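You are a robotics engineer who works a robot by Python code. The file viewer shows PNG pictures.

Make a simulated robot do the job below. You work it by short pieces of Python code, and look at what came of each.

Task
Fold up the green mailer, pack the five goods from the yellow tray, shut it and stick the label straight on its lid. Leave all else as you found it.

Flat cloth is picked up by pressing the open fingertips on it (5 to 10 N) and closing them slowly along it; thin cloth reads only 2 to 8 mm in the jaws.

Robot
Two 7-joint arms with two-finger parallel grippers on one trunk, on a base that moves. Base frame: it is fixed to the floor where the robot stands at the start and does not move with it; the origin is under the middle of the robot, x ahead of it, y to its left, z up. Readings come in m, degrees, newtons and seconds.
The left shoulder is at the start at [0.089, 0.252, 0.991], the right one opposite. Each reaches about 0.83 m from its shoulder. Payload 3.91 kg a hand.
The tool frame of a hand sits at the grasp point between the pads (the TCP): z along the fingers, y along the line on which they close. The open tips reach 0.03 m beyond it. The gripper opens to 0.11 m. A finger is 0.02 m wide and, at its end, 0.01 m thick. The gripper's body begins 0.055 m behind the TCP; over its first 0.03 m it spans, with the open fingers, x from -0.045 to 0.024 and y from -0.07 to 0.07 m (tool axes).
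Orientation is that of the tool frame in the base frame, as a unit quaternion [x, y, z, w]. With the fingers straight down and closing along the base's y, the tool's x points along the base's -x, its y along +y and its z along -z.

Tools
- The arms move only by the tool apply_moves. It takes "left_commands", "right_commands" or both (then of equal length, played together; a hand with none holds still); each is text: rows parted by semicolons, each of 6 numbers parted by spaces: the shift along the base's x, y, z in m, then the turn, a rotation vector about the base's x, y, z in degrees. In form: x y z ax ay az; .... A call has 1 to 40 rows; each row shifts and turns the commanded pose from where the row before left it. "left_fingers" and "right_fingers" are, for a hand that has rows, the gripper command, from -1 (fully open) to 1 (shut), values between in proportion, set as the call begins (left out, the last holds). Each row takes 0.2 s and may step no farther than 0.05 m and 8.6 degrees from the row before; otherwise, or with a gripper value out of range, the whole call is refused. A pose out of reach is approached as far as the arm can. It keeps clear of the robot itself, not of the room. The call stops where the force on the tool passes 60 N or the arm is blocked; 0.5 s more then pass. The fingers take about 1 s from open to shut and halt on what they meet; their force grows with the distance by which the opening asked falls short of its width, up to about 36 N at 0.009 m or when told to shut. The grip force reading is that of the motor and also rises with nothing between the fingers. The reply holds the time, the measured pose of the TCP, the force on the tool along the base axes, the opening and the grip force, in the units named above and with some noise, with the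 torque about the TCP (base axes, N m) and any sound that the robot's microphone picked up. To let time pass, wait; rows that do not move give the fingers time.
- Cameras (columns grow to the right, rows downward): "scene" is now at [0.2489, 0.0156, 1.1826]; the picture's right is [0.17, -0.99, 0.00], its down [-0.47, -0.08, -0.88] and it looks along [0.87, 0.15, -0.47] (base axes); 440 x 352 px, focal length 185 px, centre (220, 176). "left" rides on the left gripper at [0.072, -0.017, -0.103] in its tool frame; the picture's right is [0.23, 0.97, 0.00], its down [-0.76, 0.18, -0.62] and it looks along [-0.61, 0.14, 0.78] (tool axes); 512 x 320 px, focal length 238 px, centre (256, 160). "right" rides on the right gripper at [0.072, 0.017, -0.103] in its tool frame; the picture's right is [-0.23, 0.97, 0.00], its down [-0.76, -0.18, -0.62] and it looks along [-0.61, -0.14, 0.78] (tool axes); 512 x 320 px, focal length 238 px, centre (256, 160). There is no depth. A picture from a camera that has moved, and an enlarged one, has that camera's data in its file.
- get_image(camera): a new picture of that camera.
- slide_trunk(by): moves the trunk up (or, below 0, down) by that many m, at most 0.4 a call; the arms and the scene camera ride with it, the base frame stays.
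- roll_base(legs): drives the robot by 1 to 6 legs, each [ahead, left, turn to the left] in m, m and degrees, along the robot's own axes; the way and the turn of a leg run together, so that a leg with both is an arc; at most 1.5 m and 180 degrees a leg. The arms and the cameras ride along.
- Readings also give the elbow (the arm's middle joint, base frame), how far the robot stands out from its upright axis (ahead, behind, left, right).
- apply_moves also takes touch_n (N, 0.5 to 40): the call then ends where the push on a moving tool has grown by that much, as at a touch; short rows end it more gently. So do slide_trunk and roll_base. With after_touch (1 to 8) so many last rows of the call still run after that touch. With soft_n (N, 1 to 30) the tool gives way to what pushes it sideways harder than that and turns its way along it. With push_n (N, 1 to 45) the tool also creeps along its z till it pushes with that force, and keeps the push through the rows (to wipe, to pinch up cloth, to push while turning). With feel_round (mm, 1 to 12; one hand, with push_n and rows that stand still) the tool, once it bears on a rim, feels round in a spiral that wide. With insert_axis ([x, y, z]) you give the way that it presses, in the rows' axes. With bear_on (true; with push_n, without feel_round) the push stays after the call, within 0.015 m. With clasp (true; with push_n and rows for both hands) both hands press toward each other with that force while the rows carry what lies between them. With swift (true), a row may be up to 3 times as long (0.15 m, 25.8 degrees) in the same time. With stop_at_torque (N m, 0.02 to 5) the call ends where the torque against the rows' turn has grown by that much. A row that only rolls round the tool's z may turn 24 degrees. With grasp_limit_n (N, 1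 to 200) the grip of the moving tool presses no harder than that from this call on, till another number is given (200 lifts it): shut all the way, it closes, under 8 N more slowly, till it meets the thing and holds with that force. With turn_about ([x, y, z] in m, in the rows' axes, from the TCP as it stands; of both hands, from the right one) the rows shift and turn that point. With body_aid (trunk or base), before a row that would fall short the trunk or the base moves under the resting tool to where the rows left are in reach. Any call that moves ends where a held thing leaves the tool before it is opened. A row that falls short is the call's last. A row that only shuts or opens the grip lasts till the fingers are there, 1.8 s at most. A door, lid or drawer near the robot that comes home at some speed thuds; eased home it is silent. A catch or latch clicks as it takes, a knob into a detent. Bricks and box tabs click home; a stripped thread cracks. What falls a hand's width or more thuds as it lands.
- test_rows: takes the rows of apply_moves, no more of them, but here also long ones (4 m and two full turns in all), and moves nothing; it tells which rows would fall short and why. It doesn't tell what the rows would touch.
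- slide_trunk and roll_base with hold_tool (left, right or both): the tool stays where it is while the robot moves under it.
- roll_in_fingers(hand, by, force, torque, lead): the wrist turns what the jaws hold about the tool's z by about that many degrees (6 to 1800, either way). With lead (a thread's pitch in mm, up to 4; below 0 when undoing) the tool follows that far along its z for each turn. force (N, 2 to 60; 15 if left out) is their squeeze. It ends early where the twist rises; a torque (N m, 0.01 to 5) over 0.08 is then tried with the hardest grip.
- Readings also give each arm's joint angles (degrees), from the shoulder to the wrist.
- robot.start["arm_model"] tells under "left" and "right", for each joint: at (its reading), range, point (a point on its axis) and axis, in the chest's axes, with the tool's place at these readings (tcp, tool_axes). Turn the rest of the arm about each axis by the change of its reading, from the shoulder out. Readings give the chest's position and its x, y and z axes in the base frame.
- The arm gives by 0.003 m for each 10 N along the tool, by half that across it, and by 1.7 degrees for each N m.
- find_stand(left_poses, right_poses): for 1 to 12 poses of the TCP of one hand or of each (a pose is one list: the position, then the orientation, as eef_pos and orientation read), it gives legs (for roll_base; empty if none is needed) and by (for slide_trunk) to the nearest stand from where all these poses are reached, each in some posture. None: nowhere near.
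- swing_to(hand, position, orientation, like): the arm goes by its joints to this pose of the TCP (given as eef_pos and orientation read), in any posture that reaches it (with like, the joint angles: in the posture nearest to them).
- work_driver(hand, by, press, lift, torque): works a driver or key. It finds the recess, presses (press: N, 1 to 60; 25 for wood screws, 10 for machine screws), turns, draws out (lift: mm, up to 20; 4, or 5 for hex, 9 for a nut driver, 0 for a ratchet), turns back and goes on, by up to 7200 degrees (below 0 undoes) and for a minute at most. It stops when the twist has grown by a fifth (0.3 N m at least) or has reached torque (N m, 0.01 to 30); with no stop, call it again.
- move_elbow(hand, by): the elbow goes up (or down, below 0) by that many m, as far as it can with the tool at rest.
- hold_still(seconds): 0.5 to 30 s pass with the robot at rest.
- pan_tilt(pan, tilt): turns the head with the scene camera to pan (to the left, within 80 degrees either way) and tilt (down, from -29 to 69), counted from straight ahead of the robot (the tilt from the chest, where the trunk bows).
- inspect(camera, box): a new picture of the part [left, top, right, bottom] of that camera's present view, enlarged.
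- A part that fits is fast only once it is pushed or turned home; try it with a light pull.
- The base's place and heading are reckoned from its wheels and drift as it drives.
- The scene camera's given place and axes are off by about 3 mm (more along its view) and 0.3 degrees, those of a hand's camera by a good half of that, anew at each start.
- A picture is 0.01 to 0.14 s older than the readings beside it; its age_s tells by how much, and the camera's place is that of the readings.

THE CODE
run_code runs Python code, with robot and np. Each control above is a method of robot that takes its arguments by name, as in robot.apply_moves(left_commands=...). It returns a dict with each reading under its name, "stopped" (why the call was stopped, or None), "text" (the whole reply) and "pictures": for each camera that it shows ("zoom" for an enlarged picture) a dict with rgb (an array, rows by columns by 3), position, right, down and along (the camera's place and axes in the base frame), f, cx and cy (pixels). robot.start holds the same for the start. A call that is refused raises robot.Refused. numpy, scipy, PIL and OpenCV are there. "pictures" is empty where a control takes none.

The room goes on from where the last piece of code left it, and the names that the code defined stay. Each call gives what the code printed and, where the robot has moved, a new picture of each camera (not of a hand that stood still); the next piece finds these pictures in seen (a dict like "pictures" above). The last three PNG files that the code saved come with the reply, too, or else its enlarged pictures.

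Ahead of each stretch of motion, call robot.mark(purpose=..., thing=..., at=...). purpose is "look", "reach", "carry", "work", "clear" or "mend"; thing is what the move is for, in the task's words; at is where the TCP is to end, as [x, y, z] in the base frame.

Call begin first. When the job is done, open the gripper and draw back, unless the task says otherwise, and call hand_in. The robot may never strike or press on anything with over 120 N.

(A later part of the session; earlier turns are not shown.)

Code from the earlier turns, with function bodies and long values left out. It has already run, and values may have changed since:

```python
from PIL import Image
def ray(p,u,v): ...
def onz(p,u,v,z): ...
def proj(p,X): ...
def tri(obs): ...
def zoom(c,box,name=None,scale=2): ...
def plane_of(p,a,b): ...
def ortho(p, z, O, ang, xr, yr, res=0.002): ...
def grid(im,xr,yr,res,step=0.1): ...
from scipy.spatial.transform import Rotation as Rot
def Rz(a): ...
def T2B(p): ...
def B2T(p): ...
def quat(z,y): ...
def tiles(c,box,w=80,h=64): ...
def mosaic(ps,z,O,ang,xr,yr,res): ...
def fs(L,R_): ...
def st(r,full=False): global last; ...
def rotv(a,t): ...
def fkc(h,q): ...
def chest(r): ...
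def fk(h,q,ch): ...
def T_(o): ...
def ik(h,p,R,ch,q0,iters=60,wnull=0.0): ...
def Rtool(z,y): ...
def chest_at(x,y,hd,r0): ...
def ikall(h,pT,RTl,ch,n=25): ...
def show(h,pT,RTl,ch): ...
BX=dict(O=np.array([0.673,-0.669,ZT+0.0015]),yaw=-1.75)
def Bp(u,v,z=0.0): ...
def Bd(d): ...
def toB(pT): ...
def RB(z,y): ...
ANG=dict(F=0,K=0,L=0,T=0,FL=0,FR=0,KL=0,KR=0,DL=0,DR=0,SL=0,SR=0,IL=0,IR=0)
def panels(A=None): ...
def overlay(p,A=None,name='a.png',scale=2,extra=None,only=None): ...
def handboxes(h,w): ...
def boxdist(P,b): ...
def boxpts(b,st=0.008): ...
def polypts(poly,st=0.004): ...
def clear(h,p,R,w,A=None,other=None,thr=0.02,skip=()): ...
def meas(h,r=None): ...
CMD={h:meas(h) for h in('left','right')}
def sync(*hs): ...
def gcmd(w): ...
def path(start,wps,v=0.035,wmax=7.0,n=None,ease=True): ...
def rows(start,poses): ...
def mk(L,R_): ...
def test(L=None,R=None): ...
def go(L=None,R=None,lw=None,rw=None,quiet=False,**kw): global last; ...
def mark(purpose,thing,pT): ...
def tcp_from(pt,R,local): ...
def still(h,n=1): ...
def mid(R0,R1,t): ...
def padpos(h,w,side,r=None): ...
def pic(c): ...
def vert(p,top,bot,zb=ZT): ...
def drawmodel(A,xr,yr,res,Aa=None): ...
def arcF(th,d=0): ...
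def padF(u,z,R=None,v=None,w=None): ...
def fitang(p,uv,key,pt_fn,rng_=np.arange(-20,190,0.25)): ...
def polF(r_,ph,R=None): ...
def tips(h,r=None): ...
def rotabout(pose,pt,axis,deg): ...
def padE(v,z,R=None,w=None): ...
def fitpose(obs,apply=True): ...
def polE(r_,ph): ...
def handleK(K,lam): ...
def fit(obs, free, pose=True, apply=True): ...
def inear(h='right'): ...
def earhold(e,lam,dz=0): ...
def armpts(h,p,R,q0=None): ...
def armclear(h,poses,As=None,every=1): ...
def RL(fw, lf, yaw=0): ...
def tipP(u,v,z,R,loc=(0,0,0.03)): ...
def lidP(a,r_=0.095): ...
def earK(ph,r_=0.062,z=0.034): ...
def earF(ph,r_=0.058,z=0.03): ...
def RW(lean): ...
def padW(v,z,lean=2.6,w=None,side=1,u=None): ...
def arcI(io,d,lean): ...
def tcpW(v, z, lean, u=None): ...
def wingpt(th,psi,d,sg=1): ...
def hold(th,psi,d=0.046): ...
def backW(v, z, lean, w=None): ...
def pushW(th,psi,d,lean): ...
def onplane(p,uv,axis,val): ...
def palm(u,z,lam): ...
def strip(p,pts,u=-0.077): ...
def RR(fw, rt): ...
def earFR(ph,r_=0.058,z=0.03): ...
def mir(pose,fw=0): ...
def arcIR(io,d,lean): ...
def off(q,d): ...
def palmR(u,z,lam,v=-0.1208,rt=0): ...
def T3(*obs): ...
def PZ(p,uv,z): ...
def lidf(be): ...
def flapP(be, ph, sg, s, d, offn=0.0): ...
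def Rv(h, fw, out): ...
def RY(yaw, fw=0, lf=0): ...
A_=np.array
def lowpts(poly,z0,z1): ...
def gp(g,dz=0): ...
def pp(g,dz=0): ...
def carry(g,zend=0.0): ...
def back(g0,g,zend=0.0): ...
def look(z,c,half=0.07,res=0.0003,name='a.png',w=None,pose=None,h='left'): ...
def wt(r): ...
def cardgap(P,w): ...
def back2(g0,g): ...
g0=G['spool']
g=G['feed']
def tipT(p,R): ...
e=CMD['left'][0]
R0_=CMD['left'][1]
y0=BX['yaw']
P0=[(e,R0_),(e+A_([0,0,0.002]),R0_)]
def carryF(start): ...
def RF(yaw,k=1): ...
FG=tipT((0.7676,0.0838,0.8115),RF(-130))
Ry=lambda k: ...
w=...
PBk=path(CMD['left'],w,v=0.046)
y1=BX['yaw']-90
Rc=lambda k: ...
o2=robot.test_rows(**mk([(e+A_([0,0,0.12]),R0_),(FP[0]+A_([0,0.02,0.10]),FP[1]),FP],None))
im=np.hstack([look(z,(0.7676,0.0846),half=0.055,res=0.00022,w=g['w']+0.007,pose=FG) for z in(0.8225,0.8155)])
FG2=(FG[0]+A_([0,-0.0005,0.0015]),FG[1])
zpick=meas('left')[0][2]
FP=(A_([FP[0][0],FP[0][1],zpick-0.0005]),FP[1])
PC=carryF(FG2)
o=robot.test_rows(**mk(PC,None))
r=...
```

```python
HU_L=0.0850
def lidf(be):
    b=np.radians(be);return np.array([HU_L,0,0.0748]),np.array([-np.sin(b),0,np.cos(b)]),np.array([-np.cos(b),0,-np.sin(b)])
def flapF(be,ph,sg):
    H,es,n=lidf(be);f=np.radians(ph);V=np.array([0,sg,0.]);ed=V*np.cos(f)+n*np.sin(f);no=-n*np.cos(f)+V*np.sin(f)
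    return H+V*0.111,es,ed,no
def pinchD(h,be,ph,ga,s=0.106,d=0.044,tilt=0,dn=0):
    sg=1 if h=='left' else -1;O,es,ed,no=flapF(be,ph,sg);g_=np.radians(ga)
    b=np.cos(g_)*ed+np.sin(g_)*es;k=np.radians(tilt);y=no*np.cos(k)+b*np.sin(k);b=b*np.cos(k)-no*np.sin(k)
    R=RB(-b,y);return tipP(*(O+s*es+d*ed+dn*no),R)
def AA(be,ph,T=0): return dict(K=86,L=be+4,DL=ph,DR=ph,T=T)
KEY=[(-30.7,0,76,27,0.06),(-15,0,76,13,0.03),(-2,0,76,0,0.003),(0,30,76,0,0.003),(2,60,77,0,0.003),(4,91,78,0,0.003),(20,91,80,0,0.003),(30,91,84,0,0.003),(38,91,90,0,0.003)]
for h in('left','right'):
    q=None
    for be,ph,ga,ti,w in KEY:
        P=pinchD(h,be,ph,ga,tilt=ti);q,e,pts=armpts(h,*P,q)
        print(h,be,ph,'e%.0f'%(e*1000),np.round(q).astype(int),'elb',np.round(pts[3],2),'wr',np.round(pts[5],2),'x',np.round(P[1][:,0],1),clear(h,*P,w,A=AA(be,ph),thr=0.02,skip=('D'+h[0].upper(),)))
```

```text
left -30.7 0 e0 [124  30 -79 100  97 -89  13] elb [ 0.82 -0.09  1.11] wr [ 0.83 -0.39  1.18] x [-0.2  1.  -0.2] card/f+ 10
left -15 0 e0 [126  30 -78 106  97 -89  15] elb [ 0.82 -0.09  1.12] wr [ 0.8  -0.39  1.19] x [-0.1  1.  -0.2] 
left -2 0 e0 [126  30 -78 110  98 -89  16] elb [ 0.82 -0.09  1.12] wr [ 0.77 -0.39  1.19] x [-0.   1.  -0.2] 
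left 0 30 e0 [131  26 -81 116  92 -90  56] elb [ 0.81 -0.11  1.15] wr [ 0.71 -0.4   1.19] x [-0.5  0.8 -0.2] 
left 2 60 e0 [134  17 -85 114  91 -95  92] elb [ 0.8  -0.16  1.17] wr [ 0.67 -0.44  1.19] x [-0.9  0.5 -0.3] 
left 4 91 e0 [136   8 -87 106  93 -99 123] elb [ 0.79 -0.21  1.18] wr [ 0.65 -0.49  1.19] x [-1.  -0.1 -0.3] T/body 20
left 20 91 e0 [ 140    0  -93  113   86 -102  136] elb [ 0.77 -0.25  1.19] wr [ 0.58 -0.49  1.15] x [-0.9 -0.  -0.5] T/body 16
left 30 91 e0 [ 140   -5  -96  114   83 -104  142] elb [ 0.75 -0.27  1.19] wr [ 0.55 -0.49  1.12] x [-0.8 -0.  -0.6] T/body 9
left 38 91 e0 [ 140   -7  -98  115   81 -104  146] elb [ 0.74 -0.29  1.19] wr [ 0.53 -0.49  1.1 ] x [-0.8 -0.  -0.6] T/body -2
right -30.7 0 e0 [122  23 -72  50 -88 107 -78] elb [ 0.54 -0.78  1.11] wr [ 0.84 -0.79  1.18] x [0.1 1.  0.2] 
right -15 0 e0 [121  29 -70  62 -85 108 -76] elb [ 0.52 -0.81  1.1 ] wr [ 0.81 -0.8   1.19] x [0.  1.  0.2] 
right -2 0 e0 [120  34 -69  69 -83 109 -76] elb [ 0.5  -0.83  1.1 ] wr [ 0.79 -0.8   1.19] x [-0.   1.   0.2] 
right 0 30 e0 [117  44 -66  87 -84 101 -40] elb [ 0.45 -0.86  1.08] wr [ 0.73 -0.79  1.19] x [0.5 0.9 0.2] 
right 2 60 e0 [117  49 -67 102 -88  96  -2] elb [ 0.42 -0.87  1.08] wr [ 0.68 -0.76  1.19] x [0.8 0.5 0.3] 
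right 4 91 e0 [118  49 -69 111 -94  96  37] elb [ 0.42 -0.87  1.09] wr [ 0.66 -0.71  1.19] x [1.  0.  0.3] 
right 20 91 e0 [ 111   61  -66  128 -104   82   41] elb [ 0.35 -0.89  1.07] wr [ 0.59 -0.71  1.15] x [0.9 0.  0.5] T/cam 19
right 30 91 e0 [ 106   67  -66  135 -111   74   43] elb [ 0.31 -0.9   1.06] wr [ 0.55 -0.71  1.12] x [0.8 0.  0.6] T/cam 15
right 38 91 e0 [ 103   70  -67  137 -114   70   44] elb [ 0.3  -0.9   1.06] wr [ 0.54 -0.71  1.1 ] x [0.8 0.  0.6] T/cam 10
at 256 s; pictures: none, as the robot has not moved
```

```python
def tuckV(h,be,T,lean,w=0.07,dT=0.04,v=0.03,side=0):
    H,es,n=lidf(be);k=np.radians(T);C=H+0.155*es;et=es*np.cos(k)+n*np.sin(k);nt=-n*np.cos(k)+es*np.sin(k)
    Ft=C+dT*et+0.0074*nt+A_([0,v,0])
    R=Rz(BX['yaw'])@Rot.from_euler('YX',[-lean,-side],degrees=True).as_matrix()@Rtool((0,0,-1),(1,0,0))
    return (tcp_from(Bp(*Ft),R,(0,-(w/2+0.005),0.025)),R)
def tt(h,P): 
    o=robot.test_rows(**(mk(P,None) if h=='left' else mk(None,P)));print(h,o['text'])
p,R=CMD['left'];up=(p+A_([0,0,0.14]),R)
KL=[up,(Bp(0.03,0.2,0.25),R)]+[pinchD('left',be,ph,ga,tilt=ti) for be,ph,ga,ti,w in KEY]
KR=[(Bp(0.12,-0.24,0.24),RR(0,8))]+[pinchD('right',be,ph,ga,tilt=ti) for be,ph,ga,ti,w in KEY]
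tt('left',KL);tt('right',KR)
VL=[tuckV('left',*a) for a in((38,0,0),(42,30,0),(46,60,-2),(50,90,-4),(58,102,5),(68,103,14))]
tt('left',KL[:-1]+[(KL[-2][0]-KL[-2][1][:,2]*0.07+Bd((0,0.03,0.03)),KL[-2][1]),(VL[0][0]+A_([0,0.02,0.04]),VL[0][1])]+VL)
BR=tipP(0.099,0.0,0.04,RR(-8,0))
tt('right',KR[:-1]+[(KR[-2][0]-KR[-2][1][:,2]*0.07+Bd((0,-0.03,0)),KR[-2][1]),tipP(0.02,-0.21,0.17,RR(5,8)),tipP(0.13,-0.12,0.12,RR(-5,4)),BR])
q=None
for a,P in zip(((38,0),(42,30),(46,60),(50,90),(58,102),(68,103)),VL):
    q,e,pts=armpts('left',*P,q);print(a,np.round(toB(P[0]),3),np.round(q).astype(int),clear('left',*P,0.07,A=AA(a[0],90,a[1]),other=(*BR,0.1),thr=0.012))
print(clear('right',*BR,0.1,A=AA(38,90),thr=0.02))
```

```text
left every row is in reach
right every row is in reach
left every row is in reach
right every row is in reach
(38, 0) [0.011 0.03  0.258] [ 134   -4  -77   78  101 -104   20] T/f- 0, hand/F+ 12
(42, 30) [-0.014  0.03   0.234] [ 132   -5  -78   83  100 -102   25] T/f- 1, hand/F+ 34
(46, 60) [-0.026  0.03   0.202] [128  -5 -80  86  99 -99  27] T/f- 1, hand/rail 40
(50, 90) [-0.023  0.03   0.171] [125  -4 -82  86  97 -96  26] L/f+ 0, T/f- 0, hand/rail 31
(58, 102) [-0.029  0.03   0.15 ] [126  -6 -87  90  91 -95  31] L/f+ 0, T/f- 1, hand/rail 47
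(68, 103) [-0.04   0.03   0.128] [128  -9 -92  93  86 -95  37] L/f+ -0, T/f- 1
K/f- 6, L/F+ 9
at 256 s; pictures: scene
```

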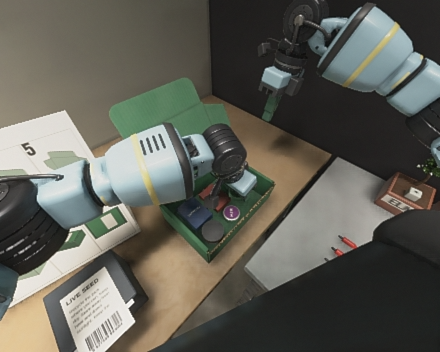

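```python
ANG.update(K=85.5,L=-26.2,F=85)
SL_=pinchD('left',-30.7,0,76,tilt=27,dn=-0.002);SR_=pinchD('right',-30.7,0,76,tilt=27,dn=-0.002)
def above(P,d): return (P[0]-P[1][:,2]*d,P[1])
p,R=CMD['left']
P0=[(p+A_([0,0,-0.001]),R),(p+A_([0,0,0.001]),R)]
PL=P0+path(P0[-1],[(p+A_([0,0.002,0.035]),R,0.024),(p+A_([0,0.015,0.08]),R,0.034),(Bp(0.01,0.04,0.18),mid(R,SL_[1],0.3)),(Bp(0.06,0.15,0.25),mid(R,SL_[1],0.7)),(above(SL_,0.062)[0]+Bd((-0.012,0,0)),SL_[1],0.03),(*above(SL_,0.04),0.02)],v=0.042)
p2,R2=CMD['right']
PR=path(CMD['right'],[(Bp(0.08,-0.235,0.235),mid(R2,SR_[1],0.45)),(above(SR_,0.065)[0]+Bd((-0.008,-0.012,0)),mid(R2,SR_[1],0.92)),(*above(SR_,0.04),0.02)],n=len(PL)-3)
PR=[CMD['right']]*3+PR
print(len(PL),max(np.degrees(Rot.from_matrix(PR[i+1][1]@PR[i][1].T).magnitude()) for i in range(len(PR)-1)))
for i in range(2,len(PL)): print(i,'L:',clear('left',*PL[i],0.06 if i<6 else 0.05,thr=0.025,other=(*PR[i],0.05)),'| R:',clear('right',*PR[i],0.05,thr=0.025))
print('end L',clear('left',*SL_,0.05,thr=0.025),'R',clear('right',*SR_,0.05,thr=0.025))
test(L=PL,R=PR);armclear('left',PL+[SL_],every=4);armclear('right',PR+[SR_],every=4)
```

```text
17 6.9900270219230585
2 L: base/f+ 25 | R: 
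3 L:  | R: 
4 L:  | R: 
5 L:  | R: 
6 L:  | R: 
7 L:  | R: 
8 L:  | R: 
9 L:  | R: 
10 L:  | R: 
11 L:  | R: 
12 L:  | R: 
13 L:  | R: 
14 L:  | R: 
15 L:  | R: 
16 L: DL/f+ 20 | R: DR/f+ 20
end L DL/f+ 10, card/f+ 17 R DR/f+ 10
TEST 17 17 every row is in reach
   arm 0 e0 elb [ 0.75 -0.3   1.04] [112  -9 -92  77  75 -71  22] {}
   arm 4 e0 elb [ 0.76 -0.29  1.07] [117  -7 -87  81  79 -76  23] {}
   arm 8 e0 elb [ 0.8  -0.21  1.11] [124  10 -79 102  89 -86  30] {}
   arm 12 e0 elb [ 0.82 -0.1   1.13] [128  27 -72 108 101 -95  24] {}
   arm 16 e0 elb [ 0.82 -0.09  1.12] [125  30 -73  99  99 -96  13] {}
   arm 17 e0 elb [ 0.82 -0.09  1.1 ] [122  30 -75 101  95 -92  14] {}
   arm 0 e0 elb [ 0.41 -0.88  1.08] [116  50 -69  83 -88 100   9] {}
   arm 4 e0 elb [ 0.43 -0.87  1.09] [119  47 -69  78 -87 103  -3] {}
   arm 8 e0 elb [ 0.47 -0.84  1.11] [124  38 -69  63 -87 108 -33] {}
   arm 12 e0 elb [ 0.53 -0.8   1.14] [128  26 -70  46 -88 112 -64] {}
   arm 16 e0 elb [ 0.55 -0.77  1.13] [127  20 -71  44 -88 111 -81] {}
   arm 17 e0 elb [ 0.54 -0.78  1.1 ] [122  23 -71  51 -88 108 -78] {}
at 256 s; pictures: scene
```

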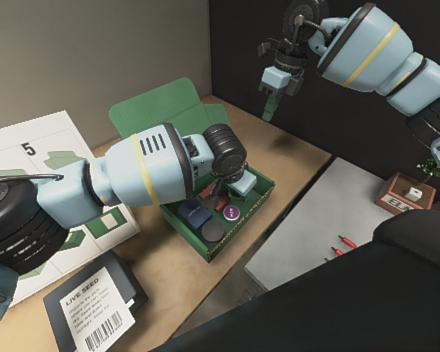

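```python
mark('clear','FEED tin',PL[5][0])
r=go(L=PL[:5],lw=0.06,quiet=True)
mark('reach','green mailer: dust flaps of the lid',SL_[0])
PR2=path(CMD['right'],[(Bp(0.08,-0.235,0.235),mid(R2,SR_[1],0.45)),(above(SR_,0.065)[0]+Bd((-0.008,-0.012,0)),mid(R2,SR_[1],0.92)),(*above(SR_,0.04),0.02)],n=14)
PL2=path(CMD['left'],[(p+A_([0,0.02,0.095]),R,0.034),(Bp(0.01,0.04,0.18),mid(R,SL_[1],0.3)),(Bp(0.06,0.15,0.25),mid(R,SL_[1],0.7)),(above(SL_,0.062)[0]+Bd((-0.012,0,0)),SL_[1],0.03),(*above(SL_,0.04),0.02)],n=14)
r=go(L=PL2,R=PR2,lw=0.05,rw=0.05)
Sb=zoom('scene',[90,60,310,280]);overlay(Sb,None,'a.png');pl_=pic('left');pr=pic('right');overlay(pl_,None,'b.png');overlay(pr,None,'c.png')
```

```text
left err mm [-0.2  1.2 -0.8] deg [0.1 0.1 0.3]
  right err mm [-0.2 -2.1 -0.1] deg [-0.2 -0.1  0. ]
L T[0.8189, -0.4216, 1.0344] F[0.4, -0.7, 0.3] w=0.0505 g=0.0 elbT[0.82, -0.09, 1.12] q[125, 30, -73, 100, 99, -96, 14]
R T[0.8315, -0.7648, 1.0351] F[0.1, 1.1, 0.1] w=0.0497 g=0.0 elbT[0.54, -0.77, 1.14] q[128, 21, -78, 44, -83, 109, -82]
  stopped: None | t: 260.3 | left joints allow a turn about the tool's z of: [180.0, -160.0] | right joints allow a turn about the tool's z of: [250.0, -90.0]
at 260 s; pictures: scene, right, left, a.png, b.png, c.png
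```

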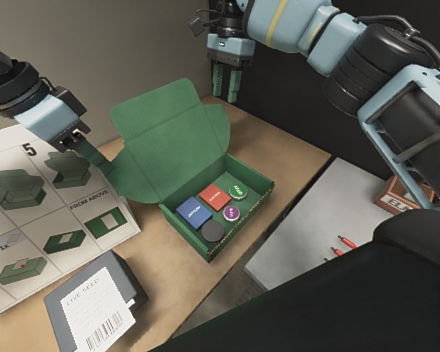

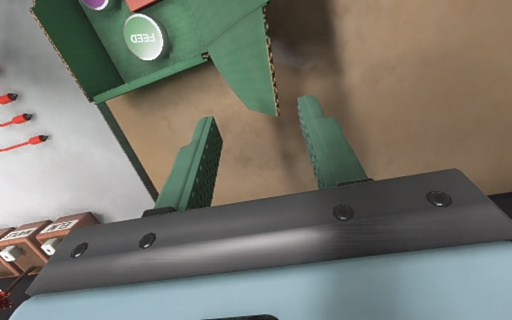

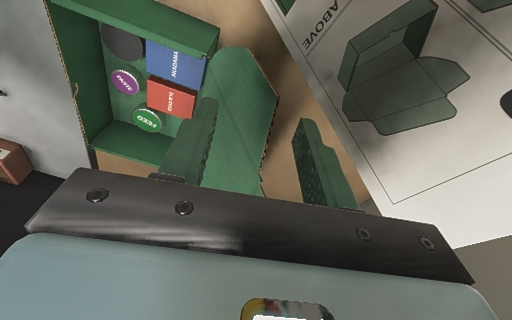

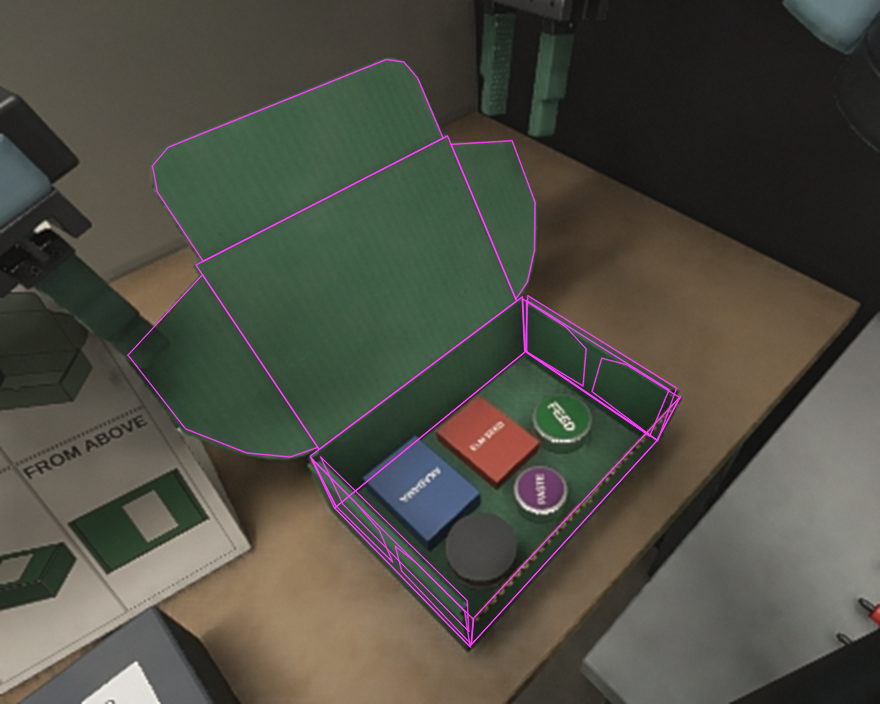

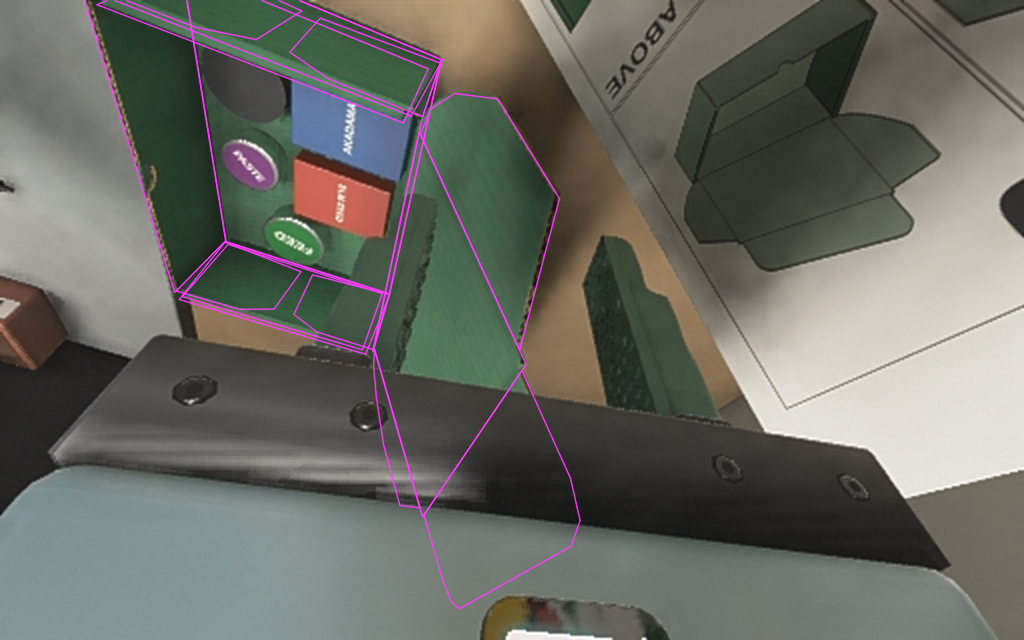

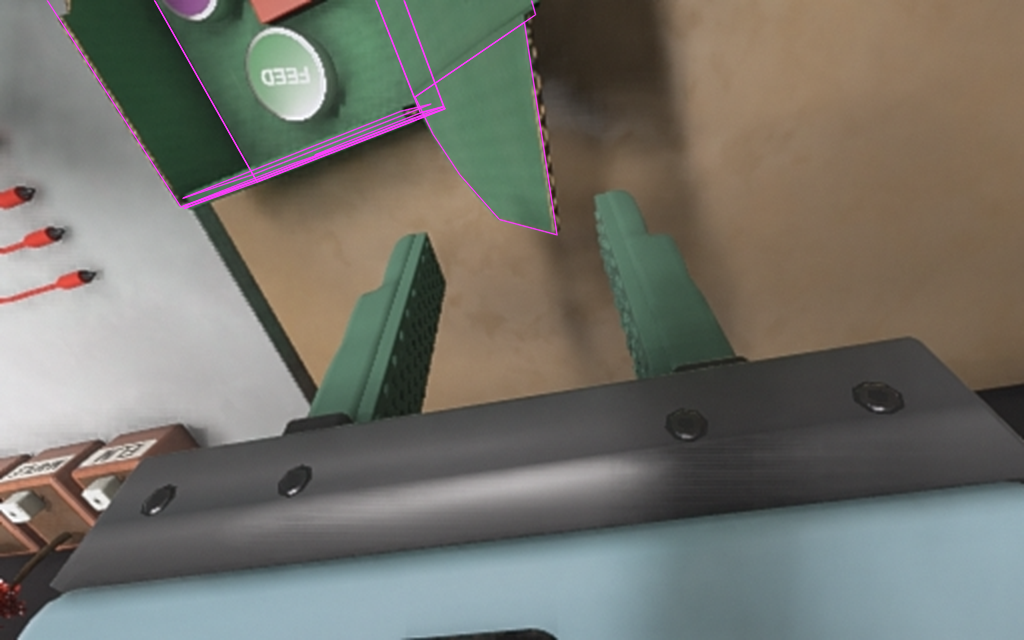

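```python
def both(spec,**k): return [pinchD('left',*a,**k) for a in spec],[pinchD('right',*a,**k) for a in spec]
def PD(h,be,ph,ga,ti,dn=0): return pinchD(h,be,ph,ga,tilt=ti,dn=dn)
P={}
for h,S_ in(('left',SL_),('right',SR_)):
    P[h]=[above(S_,0.024),(above(S_,0.008)[0]+Bd((-0.002,0,0)),S_[1])]+[PD(h,be,0,76,ti,dn) for be,ti,dn in((-28,24,-0.004),(-22,18.5,-0.006),(-15,12,-0.008),(-9,6,-0.008),(-5,2,-0.007))]
o=robot.test_rows(**mk(P['left'],P['right']));print(o['text'])
if 'every row' in o['text']:
    mark('work','green mailer: raise the lid by its dust flaps',P['left'][-1][0])
    r=go(L=P['left'],R=P['right'],quiet=True)
    L_,R_=both([(-3,0,76)]*4)
    r=go(L=L_,R=R_,lw=0,rw=0)
    Sb=zoom('scene',[90,60,310,280]);overlay(Sb,dict(K=85.5,L=1.5),'a.png');pl_=pic('left');pr=pic('right');overlay(pl_,dict(K=85.5,L=1.5),'b.png');overlay(pr,dict(K=85.5,L=1.5),'c.png')
```

```text
every row is in reach
  left err mm [-0.7  0.5 -0.2] deg [ 0.1 -0.2  0.4]
  right err mm [ 0.3 -2.   0.5] deg [-0.1  0.1 -0.2]
L T[0.7699, -0.432, 1.0095] F[-0.3, 0.6, 0.4] w=0.0017 g=35.9 elbT[0.82, -0.09, 1.11] q[123, 30, -75, 109, 97, -91, 16]
R T[0.7829, -0.7587, 1.0102] F[-1.2, -0.1, -0.6] w=0.0018 g=35.5 elbT[0.5, -0.83, 1.12] q[125, 34, -79, 67, -77, 105, -78]
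  stopped: None | t: 263.6 | left_mean force: [0.16, -0.06, 0.49] | right_mean force: [-0.01, 0.35, 0.6] | left joints allow a turn about the tool's z of: [180.0, -160.0] | right joints allow a turn about the tool's z of: [250.0, -90.0]
at 264 s; pictures: scene, right, left, a.png, b.png, c.png
```

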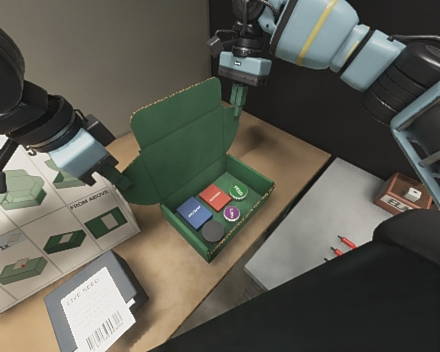

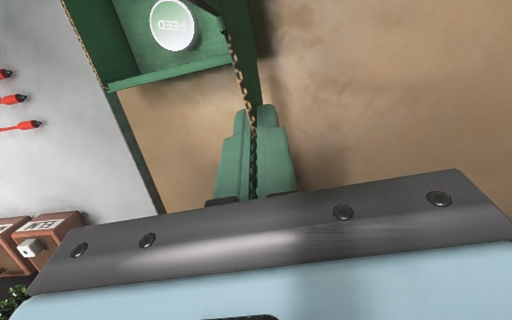

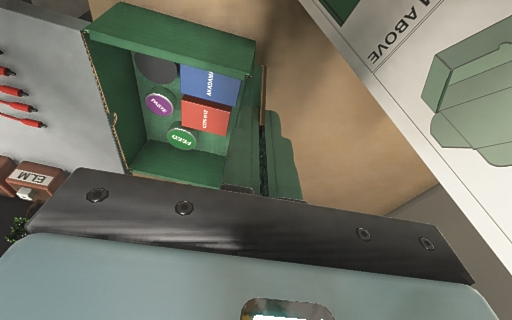

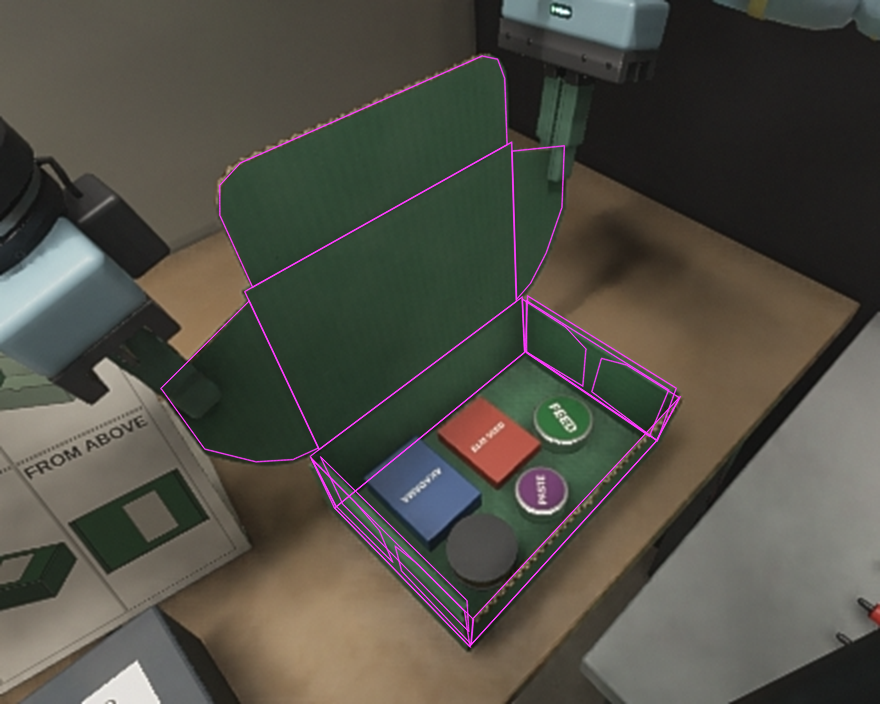

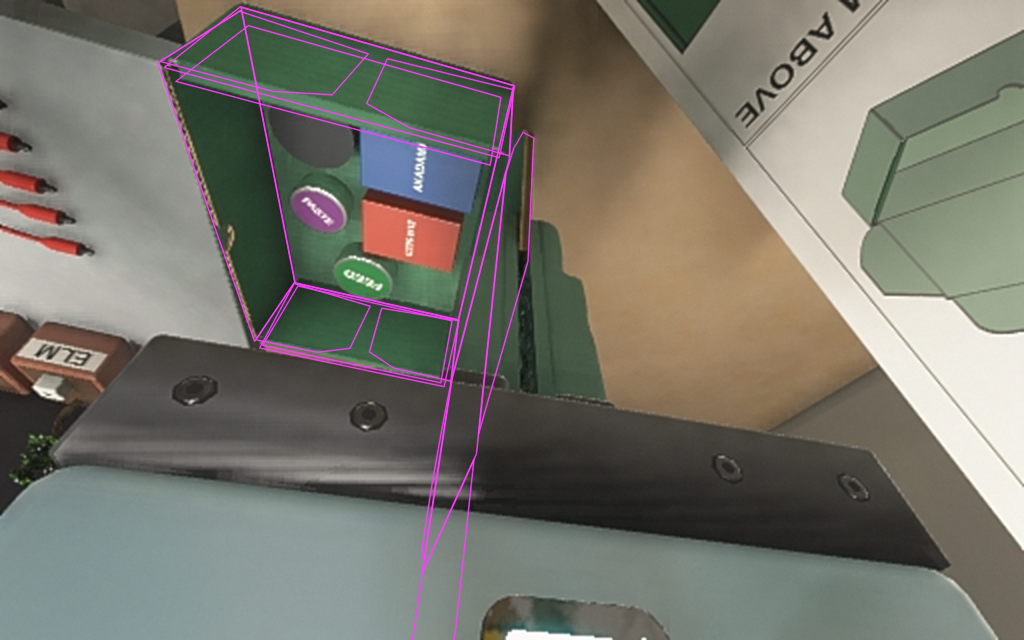

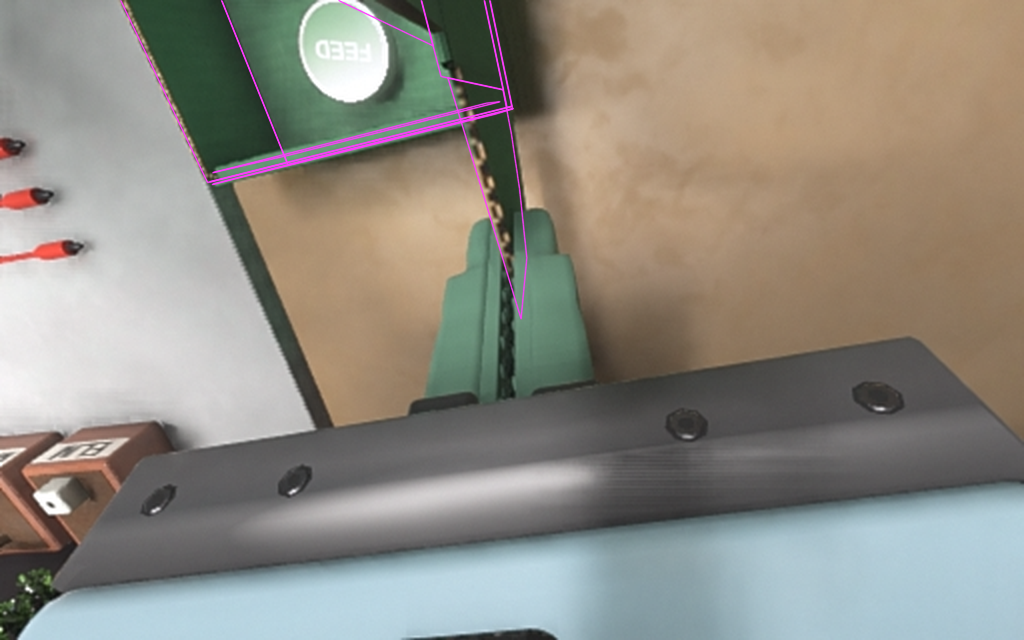

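```python
phs=[5,12,20,28,36,44,52,60,68,76,83,89,92]
spec=[(-3+5*p_/92,p_,76) for p_ in phs]
L_,R_=both(spec)
R_=[off(q,(0,0.001*p_/92,0)) for q,p_ in zip(R_,phs)]
o=robot.test_rows(**mk(L_,R_));print(o['text'])
if 'every row' in o['text']:
    mark('work','green mailer: fold the dust flaps in',L_[-1][0])
    r=go(L=L_,R=R_)
    A=dict(K=85.5,L=6.5,DL=92,DR=92)
    Sb=zoom('scene',[90,60,310,280]);overlay(Sb,A,'a.png');pl_=pic('left');pr=pic('right');overlay(pl_,A,'b.png');overlay(pr,A,'c.png')
```

```text
every row is in reach
  left err mm [-1.7  1.1 -0.6] deg [-0.1 -0.   0.1]
  right err mm [-0.1  0.3 -0.5] deg [ 0.  -0.2  0.6]
L T[0.7079, -0.4867, 1.0074] F[-0.8, -3.6, 3.3] w=0.0017 g=35.9 elbT[0.79, -0.22, 1.18] q[136, 8, -88, 105, 93, -99, 124]
R T[0.7175, -0.7047, 1.0075] F[-1.8, 2.5, 2.5] w=0.0018 g=35.9 elbT[0.41, -0.87, 1.13] q[130, 50, -83, 111, -90, 88, 38]
  stopped: None | t: 266.7 | left joints allow a turn about the tool's z of: [290.0, -50.0] | right joints allow a turn about the tool's z of: [130.0, -210.0]
at 267 s; pictures: scene, right, left, a.png, b.png, c.png
```

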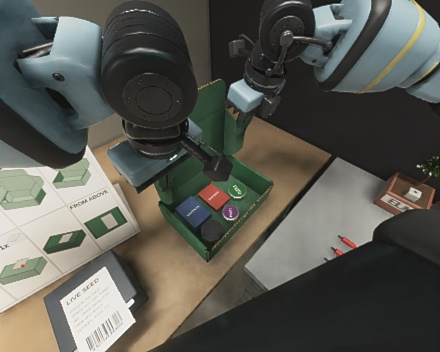

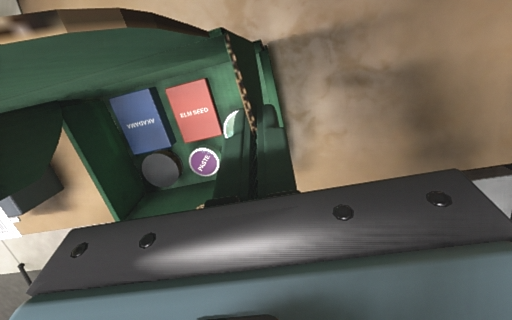

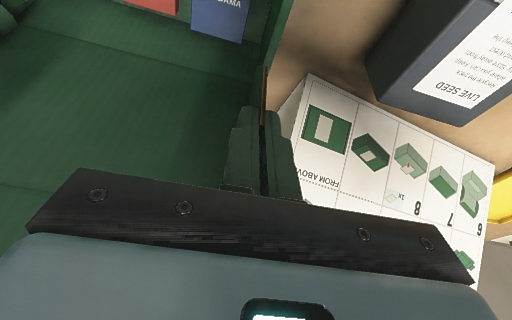

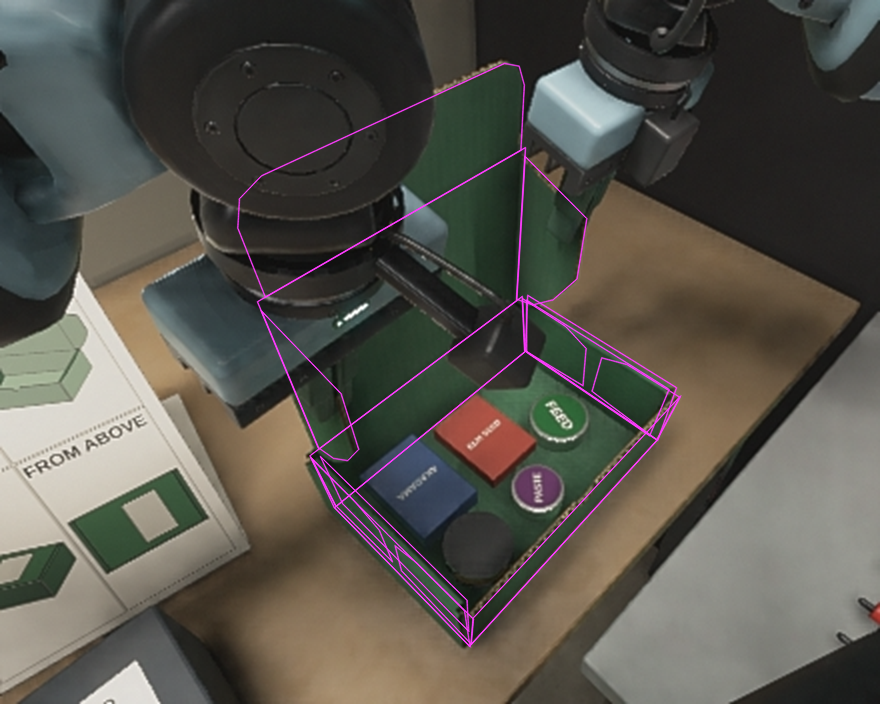

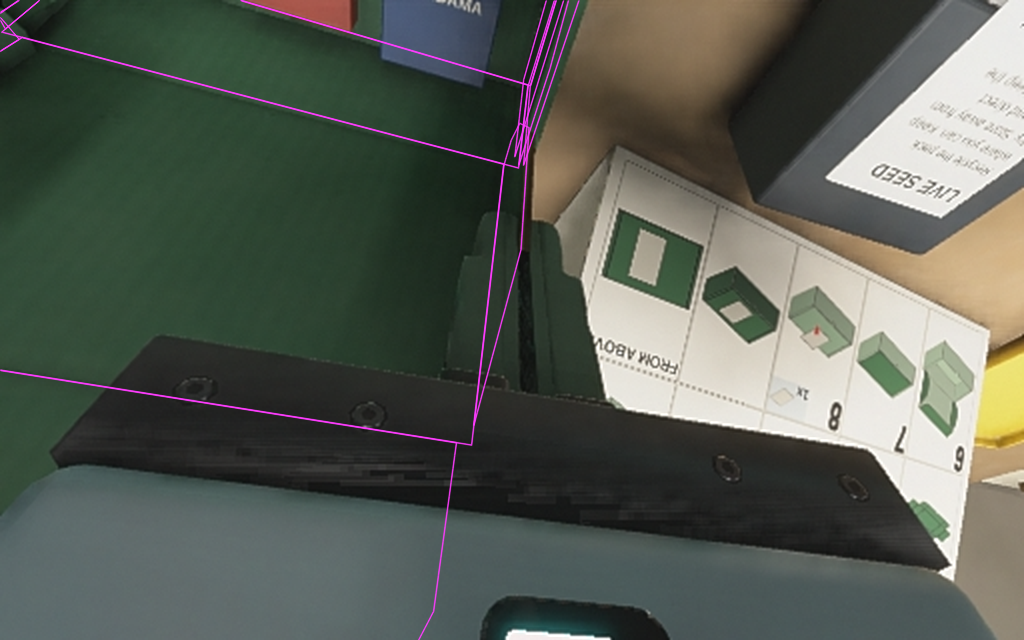

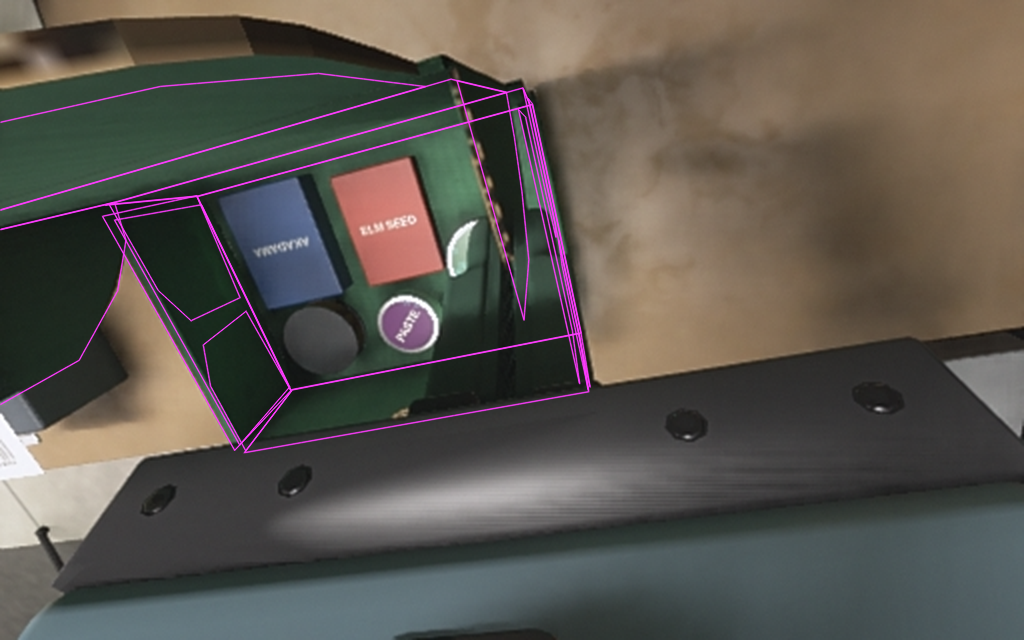

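```python
z1=zoom('left',[220,10,348,120],'a.png');z2=zoom('right',[200,10,328,140],'b.png');z3=zoom('scene',[205,130,265,180],'c.png')
```

```text
at 267 s; pictures: a.png, b.png, c.png
```

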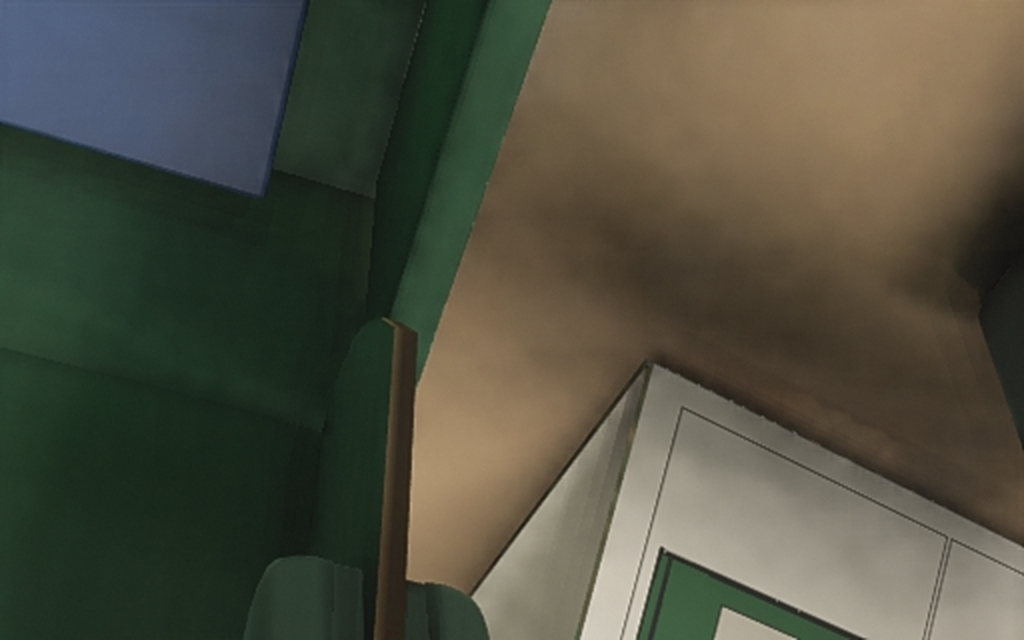

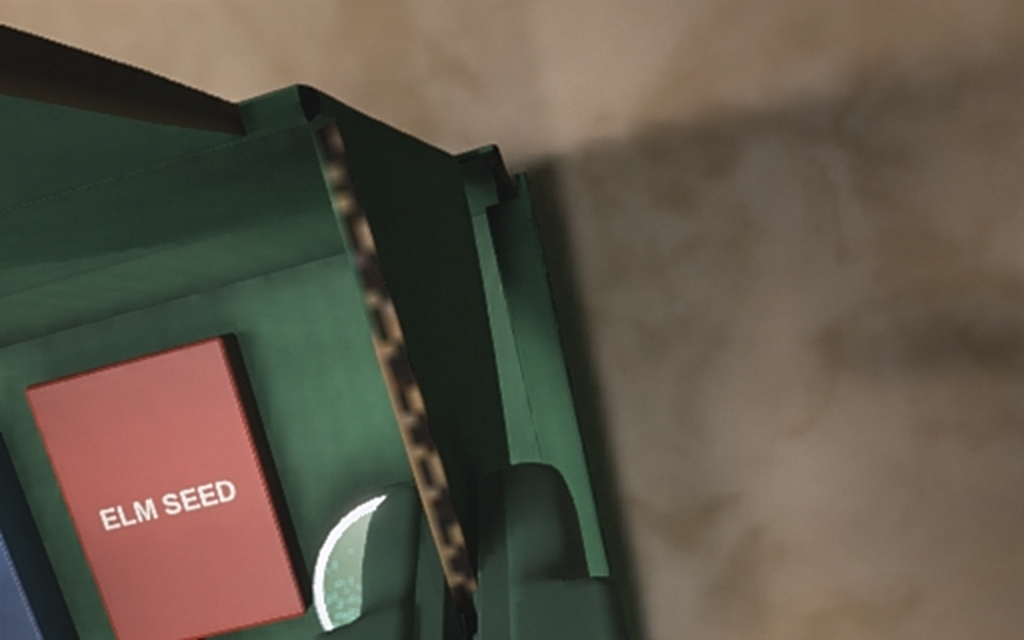

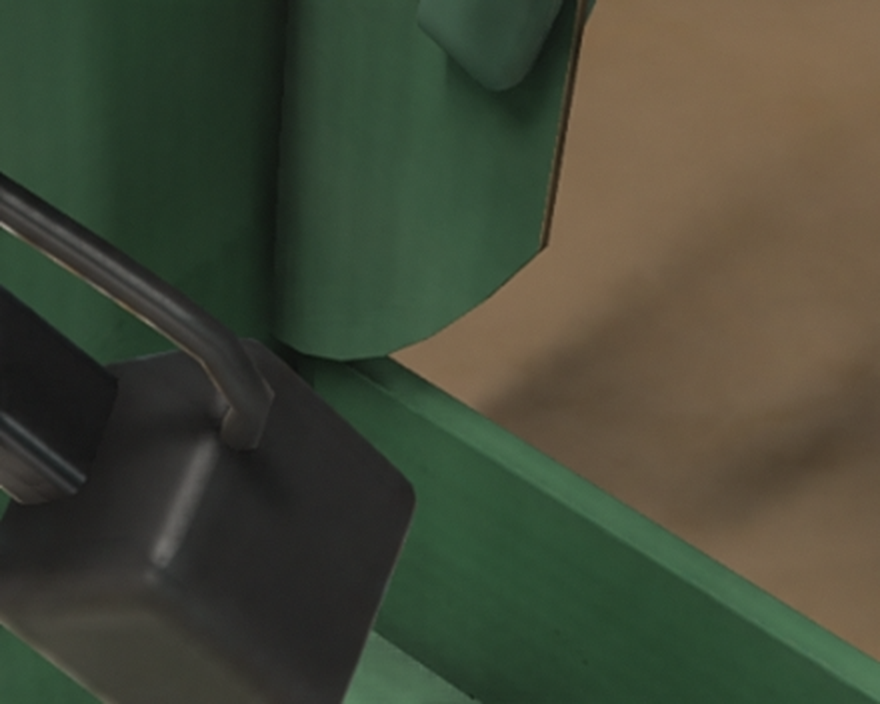

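```python
def Dpath(bes,gas):
    L_,R_=both([(b,92,g_) for b,g_ in zip(bes,gas)]);return L_,[off(q,(0,0.001,0)) for q in R_]
for bes,gas in(((6,13,20,27,33,38),[76]*6),((6,13,20,27,33,38),(76,77,79,81,83,84)),((6,13,20,27,34,40,43),(76,77,79,81,83,84,84))):
    L_,R_=Dpath(bes,gas);o=robot.test_rows(**mk(L_,R_));print(bes[-1],gas[-1],o['text'])
    print('   ',clear('left',*L_[-1],0.003,A=AA(bes[-1],92),thr=0.025,skip=('DL',)),'|',clear('right',*R_[-1],0.003,A=AA(bes[-1],92),thr=0.025,skip=('DR',)))
    for h,P in(('left',L_),('right',R_)):
        q,e,pts=armpts(h,*P[-1]);print('   ',h,np.round(q).astype(int),np.round(pts[3],2),np.round(pts[5],2))
```

```text
38 76 left hand would fall short: row 5, 6 (row 5: the arm would meet the robot's body; short by 0.008 m and 3.0 degrees; no clear posture reaches the last pose from here; it does with the base -0.1 m ahead and 0.0 to the left; it does with the tool turned by [-12.0, 0.0, -9.0] degrees about the base axes; with body_aid the robot looks for a place from which the rows are in reach)
    T/body 23 | T/cam 23
    left [ 142  -15 -104  115   77 -110  153] [ 0.71 -0.32  1.2 ] [ 0.49 -0.5   1.07]
    right [ 111   78  -86  143 -135   52   57] [ 0.25 -0.9   1.08] [ 0.5  -0.71  1.07]
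38 84 every row is in reach
    T/body 8 | T/cam 15
    left [ 141  -11 -101  115   79 -106  149] [ 0.73 -0.3   1.19] [ 0.51 -0.5   1.09]
    right [ 116   74  -85  140 -122   60   52] [ 0.28 -0.9   1.08] [ 0.52 -0.71  1.09]
43 84 left hand would fall short: row 7 (row 7: the arm would meet the robot's body; short by 0.007 m and 3.0 degrees; the last pose is in reach with the trunk moved by 0.05 m; with body_aid the robot looks for a place from which the rows are in reach)
    T/body 8 | T/cam 15
    left [ 141  -15 -104  115   77 -108  153] [ 0.72 -0.32  1.19] [ 0.5  -0.5   1.07]
    right [ 112   78  -87  143 -132   54   55] [ 0.26 -0.9   1.08] [ 0.5  -0.71  1.07]
at 267 s; pictures: scene
```

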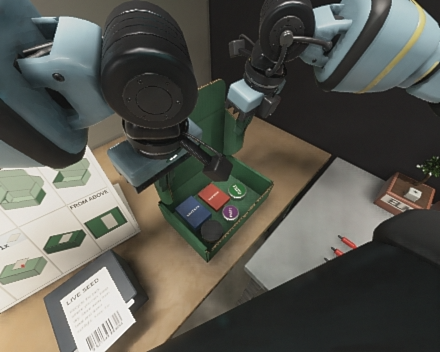

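```python
spec=[(5,92,76),(11,92,76),(17,92,76),(22,91.5,76),(26,89.5,76),(29,87,76)]
L_,R_=both(spec);R_=[off(q,(0,0.0005,0)) for q in R_];L_=[off(q,(0,-0.0007,0)) for q in L_]
o=robot.test_rows(**mk(L_,R_));print(o['text'])
if 'every row' in o['text']:
    mark('work','green mailer: draw the lid forward, dust flaps inside the walls',L_[-1][0])
    r=go(L=L_+[L_[-1]],R=R_+[R_[-1]])
    A=dict(K=86,L=33,DL=87,DR=87)
    Sb=zoom('scene',[140,90,310,270]);overlay(Sb,A,'a.png');pl_=pic('left');pr=pic('right');overlay(pl_,A,'b.png');overlay(pr,A,'c.png')
```

```text
every row is in reach
  left err mm [-0.2 -0.  -0.4] deg [-0.1  0.5 -0.3]
  right err mm [ 0.7  1.2 -0.7] deg [-0.3 -0.   0.5]
L T[0.6549, -0.4861, 0.9678] F[2.1, -3.2, 0.7] w=0.0017 g=35.6 elbT[0.73, -0.29, 1.22] q[146, -8, -101, 117, 82, -102, 143]
R T[0.6641, -0.7109, 0.9675] F[-0.9, 3.6, -0.2] w=0.0018 g=36.4 elbT[0.29, -0.9, 1.09] q[119, 73, -83, 138, -116, 61, 42]
  stopped: None | t: 268.5 | left joints allow a turn about the tool's z of: [310.0, -30.0] | right joints allow a turn about the tool's z of: [130.0, -220.0]
at 268 s; pictures: scene, right, left, a.png, b.png, c.png
```

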